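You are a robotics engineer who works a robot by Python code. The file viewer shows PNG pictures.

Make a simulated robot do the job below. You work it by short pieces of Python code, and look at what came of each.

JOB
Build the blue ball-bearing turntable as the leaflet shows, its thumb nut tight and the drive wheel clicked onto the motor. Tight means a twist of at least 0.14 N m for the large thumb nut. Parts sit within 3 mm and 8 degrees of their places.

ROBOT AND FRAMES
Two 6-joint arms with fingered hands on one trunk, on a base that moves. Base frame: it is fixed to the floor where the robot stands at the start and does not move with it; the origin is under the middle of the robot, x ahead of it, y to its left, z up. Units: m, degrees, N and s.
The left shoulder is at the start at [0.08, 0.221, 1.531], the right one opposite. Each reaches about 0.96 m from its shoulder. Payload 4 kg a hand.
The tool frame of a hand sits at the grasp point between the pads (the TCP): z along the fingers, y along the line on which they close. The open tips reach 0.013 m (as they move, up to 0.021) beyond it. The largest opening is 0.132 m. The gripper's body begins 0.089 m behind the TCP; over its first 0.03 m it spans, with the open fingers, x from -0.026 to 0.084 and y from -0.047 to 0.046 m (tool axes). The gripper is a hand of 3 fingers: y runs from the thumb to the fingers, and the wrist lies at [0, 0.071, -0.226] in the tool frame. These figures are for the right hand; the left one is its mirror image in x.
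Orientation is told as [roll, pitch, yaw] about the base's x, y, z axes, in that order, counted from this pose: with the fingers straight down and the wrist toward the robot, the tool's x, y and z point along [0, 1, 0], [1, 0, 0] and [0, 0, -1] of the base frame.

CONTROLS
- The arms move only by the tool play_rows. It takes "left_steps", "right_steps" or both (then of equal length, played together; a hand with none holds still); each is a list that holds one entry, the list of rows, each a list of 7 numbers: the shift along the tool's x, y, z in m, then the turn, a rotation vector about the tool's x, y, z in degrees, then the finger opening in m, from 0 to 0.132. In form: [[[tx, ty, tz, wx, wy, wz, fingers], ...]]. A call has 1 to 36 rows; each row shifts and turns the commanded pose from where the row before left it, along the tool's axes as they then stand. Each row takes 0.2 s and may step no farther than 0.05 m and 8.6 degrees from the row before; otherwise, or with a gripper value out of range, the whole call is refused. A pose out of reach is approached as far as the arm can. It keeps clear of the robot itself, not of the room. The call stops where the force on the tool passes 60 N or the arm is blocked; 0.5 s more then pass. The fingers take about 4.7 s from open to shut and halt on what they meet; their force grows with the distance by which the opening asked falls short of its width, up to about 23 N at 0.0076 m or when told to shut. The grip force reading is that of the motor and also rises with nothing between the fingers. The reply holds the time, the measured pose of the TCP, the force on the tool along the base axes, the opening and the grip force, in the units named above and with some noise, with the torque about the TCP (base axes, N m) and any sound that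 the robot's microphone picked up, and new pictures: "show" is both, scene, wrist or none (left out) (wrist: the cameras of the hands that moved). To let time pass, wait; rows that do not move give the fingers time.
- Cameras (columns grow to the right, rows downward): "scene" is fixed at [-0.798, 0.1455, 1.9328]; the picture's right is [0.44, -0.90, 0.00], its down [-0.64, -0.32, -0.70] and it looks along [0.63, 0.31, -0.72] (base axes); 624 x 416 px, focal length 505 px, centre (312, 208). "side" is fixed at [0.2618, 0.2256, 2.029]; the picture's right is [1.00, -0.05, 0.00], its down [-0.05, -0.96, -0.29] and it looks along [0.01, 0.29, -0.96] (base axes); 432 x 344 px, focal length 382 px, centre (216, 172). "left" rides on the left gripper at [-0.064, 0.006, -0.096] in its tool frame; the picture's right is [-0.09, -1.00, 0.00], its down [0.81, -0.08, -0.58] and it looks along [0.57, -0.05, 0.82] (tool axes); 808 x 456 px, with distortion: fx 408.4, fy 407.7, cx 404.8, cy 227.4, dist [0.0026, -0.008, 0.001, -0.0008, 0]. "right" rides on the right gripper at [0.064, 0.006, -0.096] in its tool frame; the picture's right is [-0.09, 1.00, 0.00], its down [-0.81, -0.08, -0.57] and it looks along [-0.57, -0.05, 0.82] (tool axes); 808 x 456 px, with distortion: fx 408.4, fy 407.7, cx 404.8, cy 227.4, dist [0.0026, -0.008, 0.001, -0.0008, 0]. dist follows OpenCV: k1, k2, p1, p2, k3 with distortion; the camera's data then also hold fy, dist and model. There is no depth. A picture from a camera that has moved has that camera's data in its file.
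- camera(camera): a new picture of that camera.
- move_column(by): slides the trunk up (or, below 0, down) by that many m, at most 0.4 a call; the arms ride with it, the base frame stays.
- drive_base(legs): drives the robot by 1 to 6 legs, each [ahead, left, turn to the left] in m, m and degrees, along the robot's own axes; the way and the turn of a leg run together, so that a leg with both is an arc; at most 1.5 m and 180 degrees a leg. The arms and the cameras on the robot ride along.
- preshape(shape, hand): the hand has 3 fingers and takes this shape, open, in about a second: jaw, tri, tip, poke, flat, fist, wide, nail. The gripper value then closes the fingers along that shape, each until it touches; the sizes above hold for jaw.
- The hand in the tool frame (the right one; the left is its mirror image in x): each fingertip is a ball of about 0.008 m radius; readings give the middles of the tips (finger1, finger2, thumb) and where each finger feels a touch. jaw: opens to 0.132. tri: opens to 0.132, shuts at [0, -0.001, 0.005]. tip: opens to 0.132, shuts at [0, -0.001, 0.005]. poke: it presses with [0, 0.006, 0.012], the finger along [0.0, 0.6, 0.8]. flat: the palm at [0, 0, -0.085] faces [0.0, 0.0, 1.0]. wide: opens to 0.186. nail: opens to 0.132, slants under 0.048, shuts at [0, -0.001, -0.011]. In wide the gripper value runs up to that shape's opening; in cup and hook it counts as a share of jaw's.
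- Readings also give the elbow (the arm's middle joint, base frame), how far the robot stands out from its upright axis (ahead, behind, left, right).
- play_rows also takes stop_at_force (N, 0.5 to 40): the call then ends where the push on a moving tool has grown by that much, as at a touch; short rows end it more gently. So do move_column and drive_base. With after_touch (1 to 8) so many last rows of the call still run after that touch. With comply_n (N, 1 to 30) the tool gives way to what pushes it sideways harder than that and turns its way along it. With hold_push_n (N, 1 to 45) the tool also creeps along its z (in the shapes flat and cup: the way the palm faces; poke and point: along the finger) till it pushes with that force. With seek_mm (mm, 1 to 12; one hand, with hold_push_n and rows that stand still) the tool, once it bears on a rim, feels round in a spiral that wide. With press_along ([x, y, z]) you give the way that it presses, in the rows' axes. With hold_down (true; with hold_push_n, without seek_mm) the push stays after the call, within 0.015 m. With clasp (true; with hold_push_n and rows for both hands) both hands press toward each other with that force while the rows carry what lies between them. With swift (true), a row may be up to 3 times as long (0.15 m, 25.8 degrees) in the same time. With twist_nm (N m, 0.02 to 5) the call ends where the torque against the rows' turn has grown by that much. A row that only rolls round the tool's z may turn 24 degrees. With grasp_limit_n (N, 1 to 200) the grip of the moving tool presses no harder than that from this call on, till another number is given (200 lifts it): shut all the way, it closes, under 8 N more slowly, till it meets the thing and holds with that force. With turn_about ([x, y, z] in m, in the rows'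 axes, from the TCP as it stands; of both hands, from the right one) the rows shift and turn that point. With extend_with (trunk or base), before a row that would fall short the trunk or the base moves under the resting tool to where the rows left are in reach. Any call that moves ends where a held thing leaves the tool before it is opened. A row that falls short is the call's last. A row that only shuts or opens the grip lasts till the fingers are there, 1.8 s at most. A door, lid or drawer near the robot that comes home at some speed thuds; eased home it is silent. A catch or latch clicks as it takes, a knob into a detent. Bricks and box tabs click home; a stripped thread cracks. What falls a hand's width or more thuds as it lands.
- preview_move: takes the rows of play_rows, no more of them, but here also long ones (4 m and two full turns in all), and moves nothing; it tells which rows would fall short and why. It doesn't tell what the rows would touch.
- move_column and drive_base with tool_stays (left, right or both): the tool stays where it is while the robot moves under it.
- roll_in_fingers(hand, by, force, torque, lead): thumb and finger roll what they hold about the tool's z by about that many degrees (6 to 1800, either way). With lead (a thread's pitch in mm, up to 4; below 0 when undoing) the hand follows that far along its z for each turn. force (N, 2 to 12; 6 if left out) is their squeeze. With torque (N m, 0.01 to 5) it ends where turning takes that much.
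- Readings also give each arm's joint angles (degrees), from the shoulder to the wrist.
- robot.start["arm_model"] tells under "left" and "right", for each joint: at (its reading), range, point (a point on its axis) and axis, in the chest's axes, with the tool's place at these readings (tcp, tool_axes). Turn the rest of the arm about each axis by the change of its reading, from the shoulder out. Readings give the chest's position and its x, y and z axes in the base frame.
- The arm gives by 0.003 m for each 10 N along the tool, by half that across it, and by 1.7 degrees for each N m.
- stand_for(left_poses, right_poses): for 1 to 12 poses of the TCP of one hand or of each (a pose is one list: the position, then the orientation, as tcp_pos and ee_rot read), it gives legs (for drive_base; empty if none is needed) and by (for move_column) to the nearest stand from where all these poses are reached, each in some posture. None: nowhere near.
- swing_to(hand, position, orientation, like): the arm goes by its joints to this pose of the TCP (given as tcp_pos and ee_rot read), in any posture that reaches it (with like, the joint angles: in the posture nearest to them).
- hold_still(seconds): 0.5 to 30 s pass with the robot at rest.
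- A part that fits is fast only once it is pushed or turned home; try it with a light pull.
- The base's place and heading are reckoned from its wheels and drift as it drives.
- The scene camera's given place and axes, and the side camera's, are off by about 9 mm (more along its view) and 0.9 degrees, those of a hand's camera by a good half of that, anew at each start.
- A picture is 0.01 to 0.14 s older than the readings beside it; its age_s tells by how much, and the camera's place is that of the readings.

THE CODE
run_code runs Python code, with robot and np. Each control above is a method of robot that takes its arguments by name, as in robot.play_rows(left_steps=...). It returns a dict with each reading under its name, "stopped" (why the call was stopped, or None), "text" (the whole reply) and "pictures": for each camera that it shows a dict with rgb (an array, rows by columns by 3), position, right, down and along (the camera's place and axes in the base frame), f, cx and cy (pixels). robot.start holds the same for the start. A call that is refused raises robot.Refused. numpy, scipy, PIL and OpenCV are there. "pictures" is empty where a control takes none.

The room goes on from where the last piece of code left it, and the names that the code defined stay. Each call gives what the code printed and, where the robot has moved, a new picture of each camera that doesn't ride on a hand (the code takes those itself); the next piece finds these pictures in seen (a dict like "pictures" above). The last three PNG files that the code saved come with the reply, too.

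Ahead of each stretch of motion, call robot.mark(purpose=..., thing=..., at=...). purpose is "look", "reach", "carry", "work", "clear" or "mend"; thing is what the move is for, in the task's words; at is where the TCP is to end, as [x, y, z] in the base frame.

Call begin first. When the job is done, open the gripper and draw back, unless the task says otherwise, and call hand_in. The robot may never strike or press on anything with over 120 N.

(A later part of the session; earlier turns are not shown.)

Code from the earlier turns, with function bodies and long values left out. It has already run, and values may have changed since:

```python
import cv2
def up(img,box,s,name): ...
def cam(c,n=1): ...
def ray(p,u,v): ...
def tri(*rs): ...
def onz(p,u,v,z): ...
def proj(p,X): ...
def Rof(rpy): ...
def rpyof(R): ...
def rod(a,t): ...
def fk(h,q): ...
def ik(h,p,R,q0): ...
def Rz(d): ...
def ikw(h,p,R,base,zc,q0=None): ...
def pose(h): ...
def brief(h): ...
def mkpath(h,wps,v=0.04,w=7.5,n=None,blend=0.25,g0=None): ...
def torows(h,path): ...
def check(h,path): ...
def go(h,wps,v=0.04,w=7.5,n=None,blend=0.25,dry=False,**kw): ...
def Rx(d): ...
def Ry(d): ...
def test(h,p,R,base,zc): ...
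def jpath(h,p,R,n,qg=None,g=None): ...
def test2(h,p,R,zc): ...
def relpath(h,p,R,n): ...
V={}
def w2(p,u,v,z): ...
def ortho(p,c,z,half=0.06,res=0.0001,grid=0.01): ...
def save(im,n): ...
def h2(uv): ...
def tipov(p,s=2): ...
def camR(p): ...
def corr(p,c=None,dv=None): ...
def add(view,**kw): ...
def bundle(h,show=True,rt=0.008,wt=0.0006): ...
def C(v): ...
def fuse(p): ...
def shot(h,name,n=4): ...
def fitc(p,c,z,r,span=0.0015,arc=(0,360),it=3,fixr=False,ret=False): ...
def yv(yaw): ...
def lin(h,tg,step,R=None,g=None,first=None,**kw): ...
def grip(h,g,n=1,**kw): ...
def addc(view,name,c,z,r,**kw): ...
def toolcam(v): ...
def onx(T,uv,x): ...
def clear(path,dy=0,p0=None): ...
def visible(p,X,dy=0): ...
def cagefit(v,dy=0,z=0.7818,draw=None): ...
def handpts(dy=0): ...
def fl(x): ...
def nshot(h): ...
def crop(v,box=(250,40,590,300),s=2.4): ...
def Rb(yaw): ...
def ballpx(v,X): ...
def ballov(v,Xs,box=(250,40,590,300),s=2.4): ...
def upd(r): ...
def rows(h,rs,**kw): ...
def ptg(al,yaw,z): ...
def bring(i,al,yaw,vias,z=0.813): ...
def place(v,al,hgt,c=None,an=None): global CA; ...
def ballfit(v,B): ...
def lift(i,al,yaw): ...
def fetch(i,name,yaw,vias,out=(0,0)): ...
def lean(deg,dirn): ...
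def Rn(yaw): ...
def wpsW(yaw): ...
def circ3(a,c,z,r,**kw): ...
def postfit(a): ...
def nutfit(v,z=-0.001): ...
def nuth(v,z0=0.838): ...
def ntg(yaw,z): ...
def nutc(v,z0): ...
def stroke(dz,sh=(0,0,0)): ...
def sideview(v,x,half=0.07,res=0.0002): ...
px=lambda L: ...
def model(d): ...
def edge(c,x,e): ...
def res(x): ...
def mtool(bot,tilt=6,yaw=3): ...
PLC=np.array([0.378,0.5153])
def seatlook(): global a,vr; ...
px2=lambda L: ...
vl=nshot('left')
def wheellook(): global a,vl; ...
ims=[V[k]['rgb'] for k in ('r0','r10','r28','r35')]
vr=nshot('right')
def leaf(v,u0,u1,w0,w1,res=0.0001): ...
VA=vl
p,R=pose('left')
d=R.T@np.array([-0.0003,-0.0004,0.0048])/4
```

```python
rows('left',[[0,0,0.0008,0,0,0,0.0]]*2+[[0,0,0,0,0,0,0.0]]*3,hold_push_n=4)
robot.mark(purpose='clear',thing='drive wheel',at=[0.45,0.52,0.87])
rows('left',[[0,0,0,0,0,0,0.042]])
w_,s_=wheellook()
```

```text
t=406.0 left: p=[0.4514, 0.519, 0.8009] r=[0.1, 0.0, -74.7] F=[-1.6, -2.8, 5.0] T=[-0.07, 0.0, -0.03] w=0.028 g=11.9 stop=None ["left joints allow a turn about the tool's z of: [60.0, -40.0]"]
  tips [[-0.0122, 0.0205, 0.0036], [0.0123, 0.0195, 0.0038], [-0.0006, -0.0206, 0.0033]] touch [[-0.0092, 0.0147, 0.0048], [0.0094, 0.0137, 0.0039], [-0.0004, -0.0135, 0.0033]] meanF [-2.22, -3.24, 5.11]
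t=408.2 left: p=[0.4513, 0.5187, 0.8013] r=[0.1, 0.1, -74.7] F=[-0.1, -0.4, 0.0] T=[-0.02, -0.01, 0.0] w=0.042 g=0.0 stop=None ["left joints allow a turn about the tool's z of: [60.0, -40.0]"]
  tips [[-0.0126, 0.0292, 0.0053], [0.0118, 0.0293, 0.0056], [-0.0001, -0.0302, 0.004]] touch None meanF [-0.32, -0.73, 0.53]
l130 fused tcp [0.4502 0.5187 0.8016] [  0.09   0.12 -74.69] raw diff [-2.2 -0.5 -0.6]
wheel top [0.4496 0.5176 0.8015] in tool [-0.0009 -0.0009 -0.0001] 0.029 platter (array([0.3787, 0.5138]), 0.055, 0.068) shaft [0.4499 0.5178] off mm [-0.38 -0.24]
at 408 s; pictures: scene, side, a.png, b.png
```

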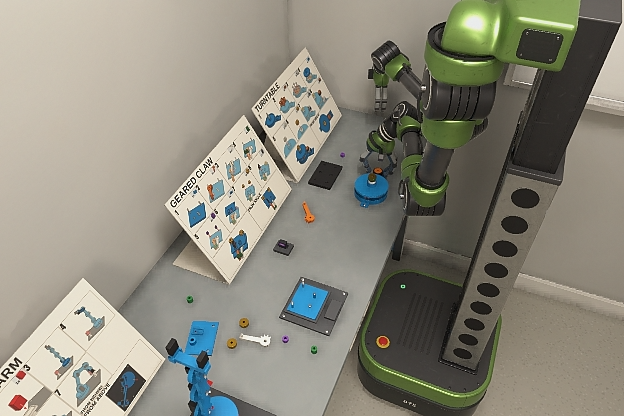

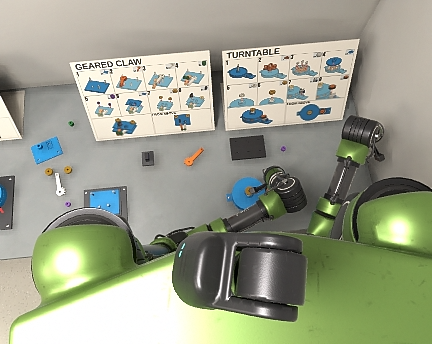

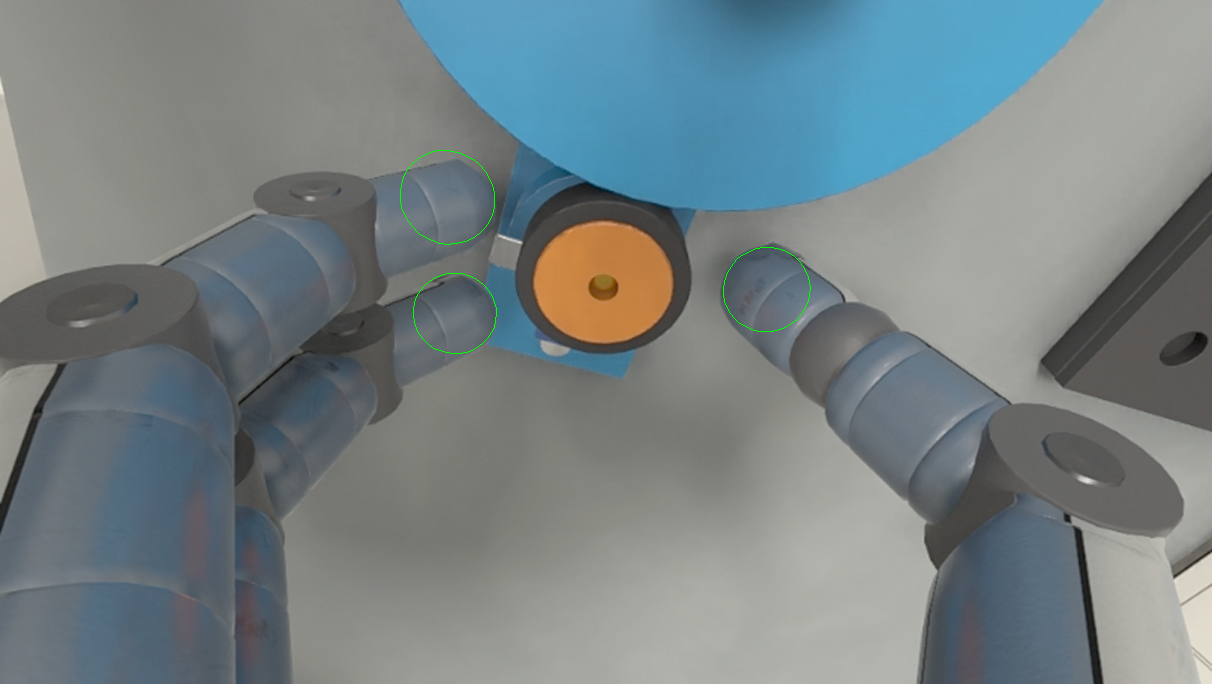

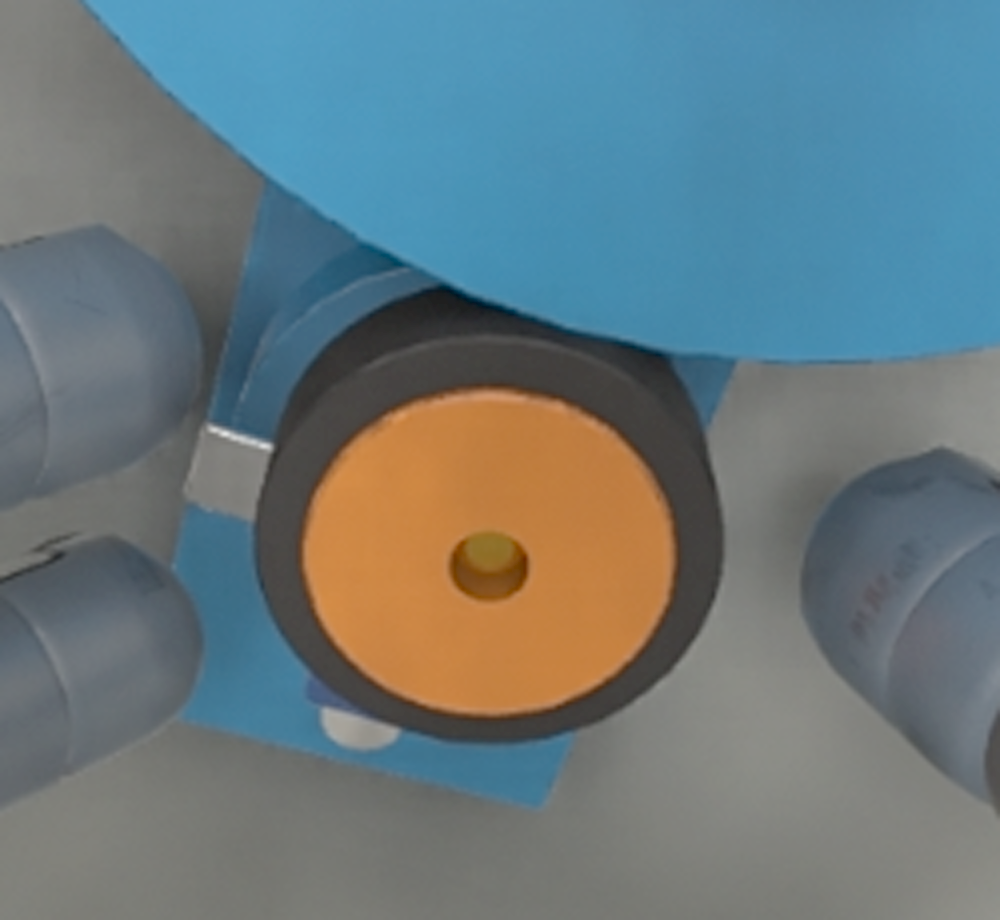

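```python
p,R=pose('left')
robot.mark(purpose='clear',thing='turntable',at=[0.30,0.51,0.925])
wl=[(p+[0,0,0.075],R,0.06,0.025),((0.30,0.51,0.925),Rof([0,0,-75]),0.09,0.04)]
go('left',wl,dry=True);go('left',wl)
vl=nshot('left');a=corr(V[vl]);save(cv2.resize(a['rgb'],None,fx=1.5,fy=1.5,interpolation=cv2.INTER_CUBIC),'a.png')
uv=proj(a,np.array([[0.41,0.516,0.795]]))[0].astype(int);save(crop(vl,(uv[0]-130,max(0,uv[1]-150),uv[0]+130,min(456,uv[1]+110)),4),'b.png')
d=cam('side',3);s=cam('scene',3)
save(np.hstack([cv2.resize(d['rgb'][150:230,205:305],None,fx=8,fy=8,interpolation=cv2.INTER_CUBIC),cv2.resize(s['rgb'][140:220,325:425],None,fx=8,fy=8,interpolation=cv2.INTER_CUBIC)]),'c.png')
```

```text
left rows 9 min margin 15.4 [ -60.   -4.    0.  121.  -38. -100. -119.] err 0.0 end [ -56.   -9.    0.  128.  -37.  -99. -124.]
dry every row is in reach
left fingertips at the last pose, as now bent (base frame): [[0.295, 0.481, 0.918], [0.319, 0.487, 0.918], [0.292, 0.541, 0.919]]
left rows 9 min margin 15.4 [ -60.   -4.    0.  121.  -38. -100. -119.] err 0.0 end [ -56.   -9.    0.  128.  -37.  -99. -124.]
t=410.5 left: p=[0.2988, 0.5104, 0.925] r=[0.1, -0.4, -75.3] F=[0.0, 0.3, -0.1] T=[0.0, 0.01, 0.03] w=0.0907 g=0.0 stop=None ["left joints allow a turn about the tool's z of: [50.0, -20.0]"]
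l131 fused tcp [0.2985 0.5106 0.9251] [  0.07  -0.29 -75.29] raw diff [-0.5 -0.4 -0.3]
at 411 s; pictures: scene, side, a.png, b.png, c.png
```

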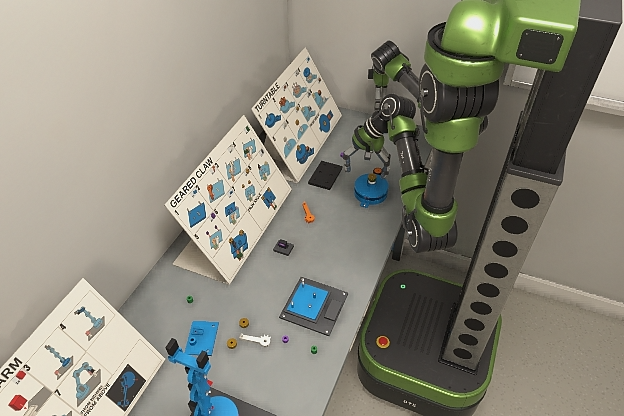

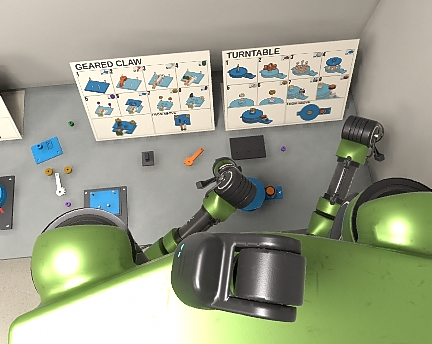

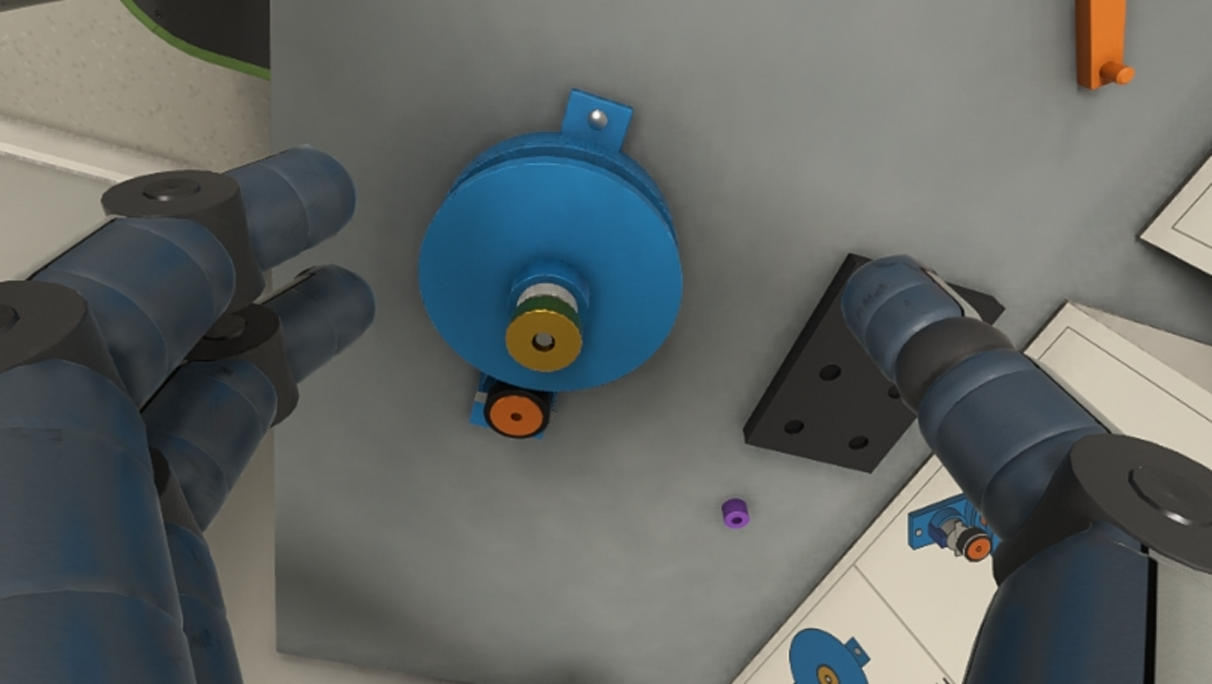

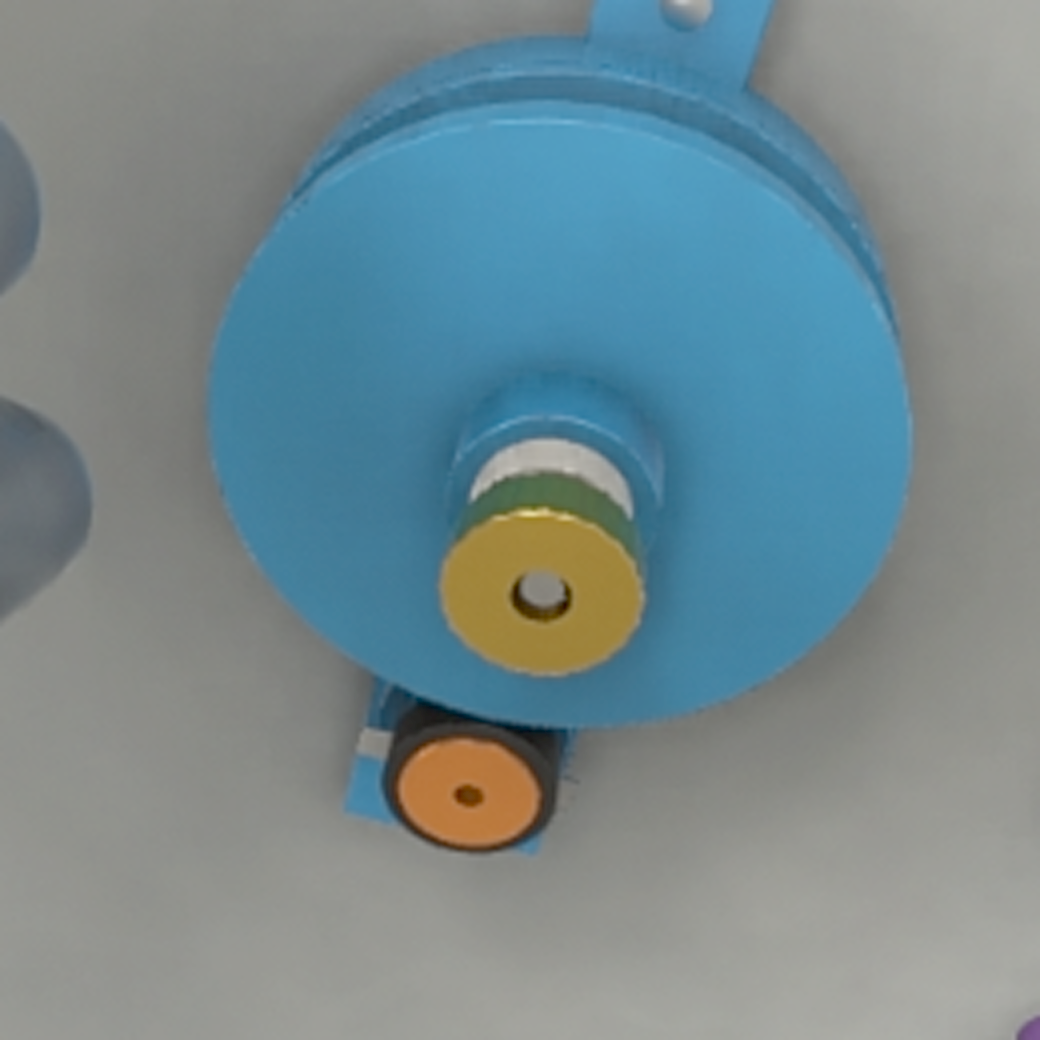

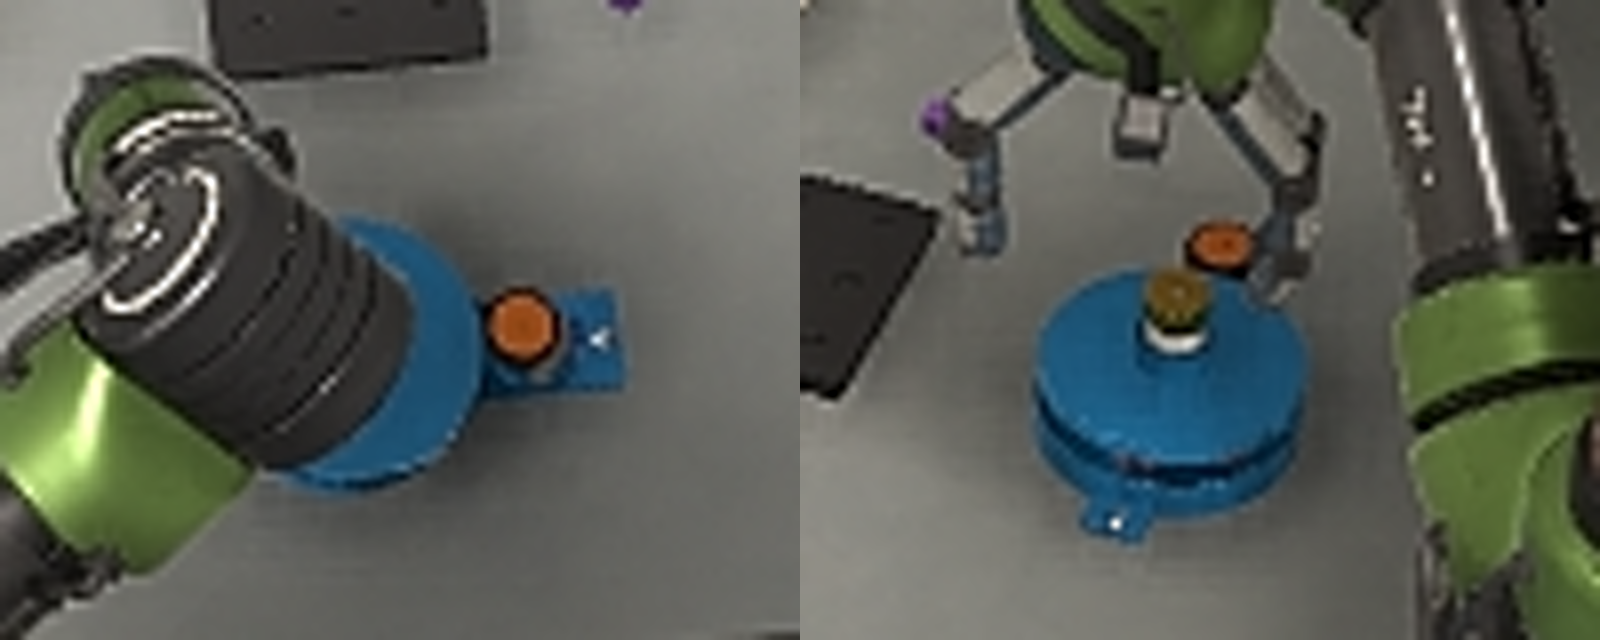

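```python
pl=fitc(a,PLC,0.7985,0.055,span=0.002,arc=(-80,110));nt=fitc(a,pl[0],0.836,0.014,span=0.002,arc=(-80,110));wh=fitc(a,(0.449,0.518),0.8018,0.0127,span=0.002)
print('platter',pl,'nut',nt,'wheel',wh,'dist',np.linalg.norm(wh[0]-pl[0]),'dir',np.degrees(np.arctan2(*(wh[0]-pl[0])[::-1])))
b=corr(V['l130']);e1_=onz(b,280+209/4,50+427/4,0.786);e2_=onz(b,280+184/4,50+499/4,0.786);w=np.array([0.4496,0.5176]);em=(e1_+e2_)[:2]/2-w
print('motor yaw from ear and shaft',np.degrees(np.arctan2(em[1],em[0])-np.arctan2(-0.021,0.008)),np.linalg.norm(em))
s0=robot.start['pictures']
save(np.vstack([np.hstack([cv2.resize(s0['scene']['rgb'],None,fx=1.35,fy=1.35),cv2.resize(s['rgb'],None,fx=1.35,fy=1.35)])]),'a.png')
save(np.hstack([cv2.resize(s0['side']['rgb'],None,fx=2,fy=2),cv2.resize(d['rgb'],None,fx=2,fy=2)]),'b.png')
```

```text
platter (array([0.379 , 0.5133]), 0.05528, 0.108) nut (array([0.3783, 0.5134]), 0.01419, 0.079) wheel (array([0.4501, 0.5176]), 0.01274, 0.115) dist 0.07115498780202685 dir 3.429764204158447
motor yaw from ear and shaft 2.1896469130331084 0.022272897532201526
at 411 s; pictures: a.png, b.png
```

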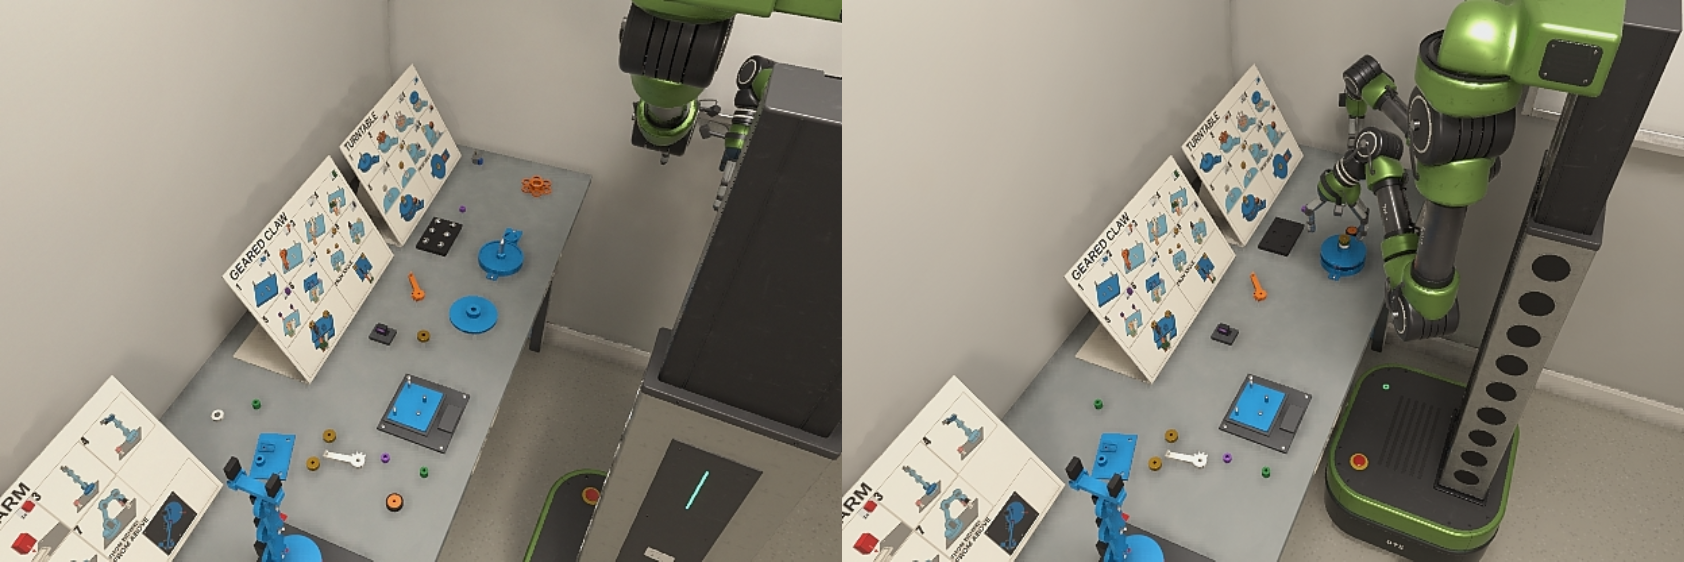

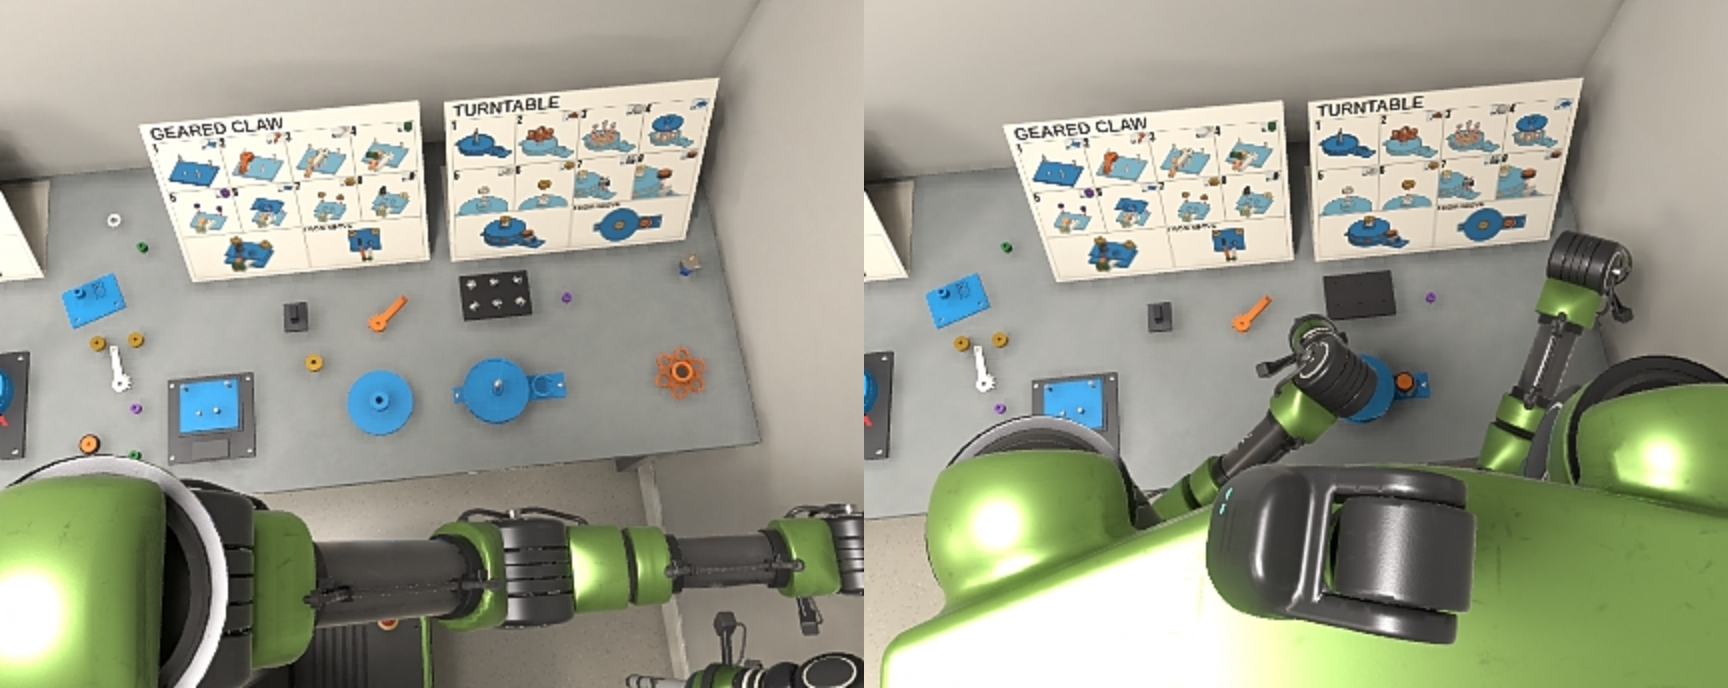

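Request:
hand_in()

```text
Handed in.
```

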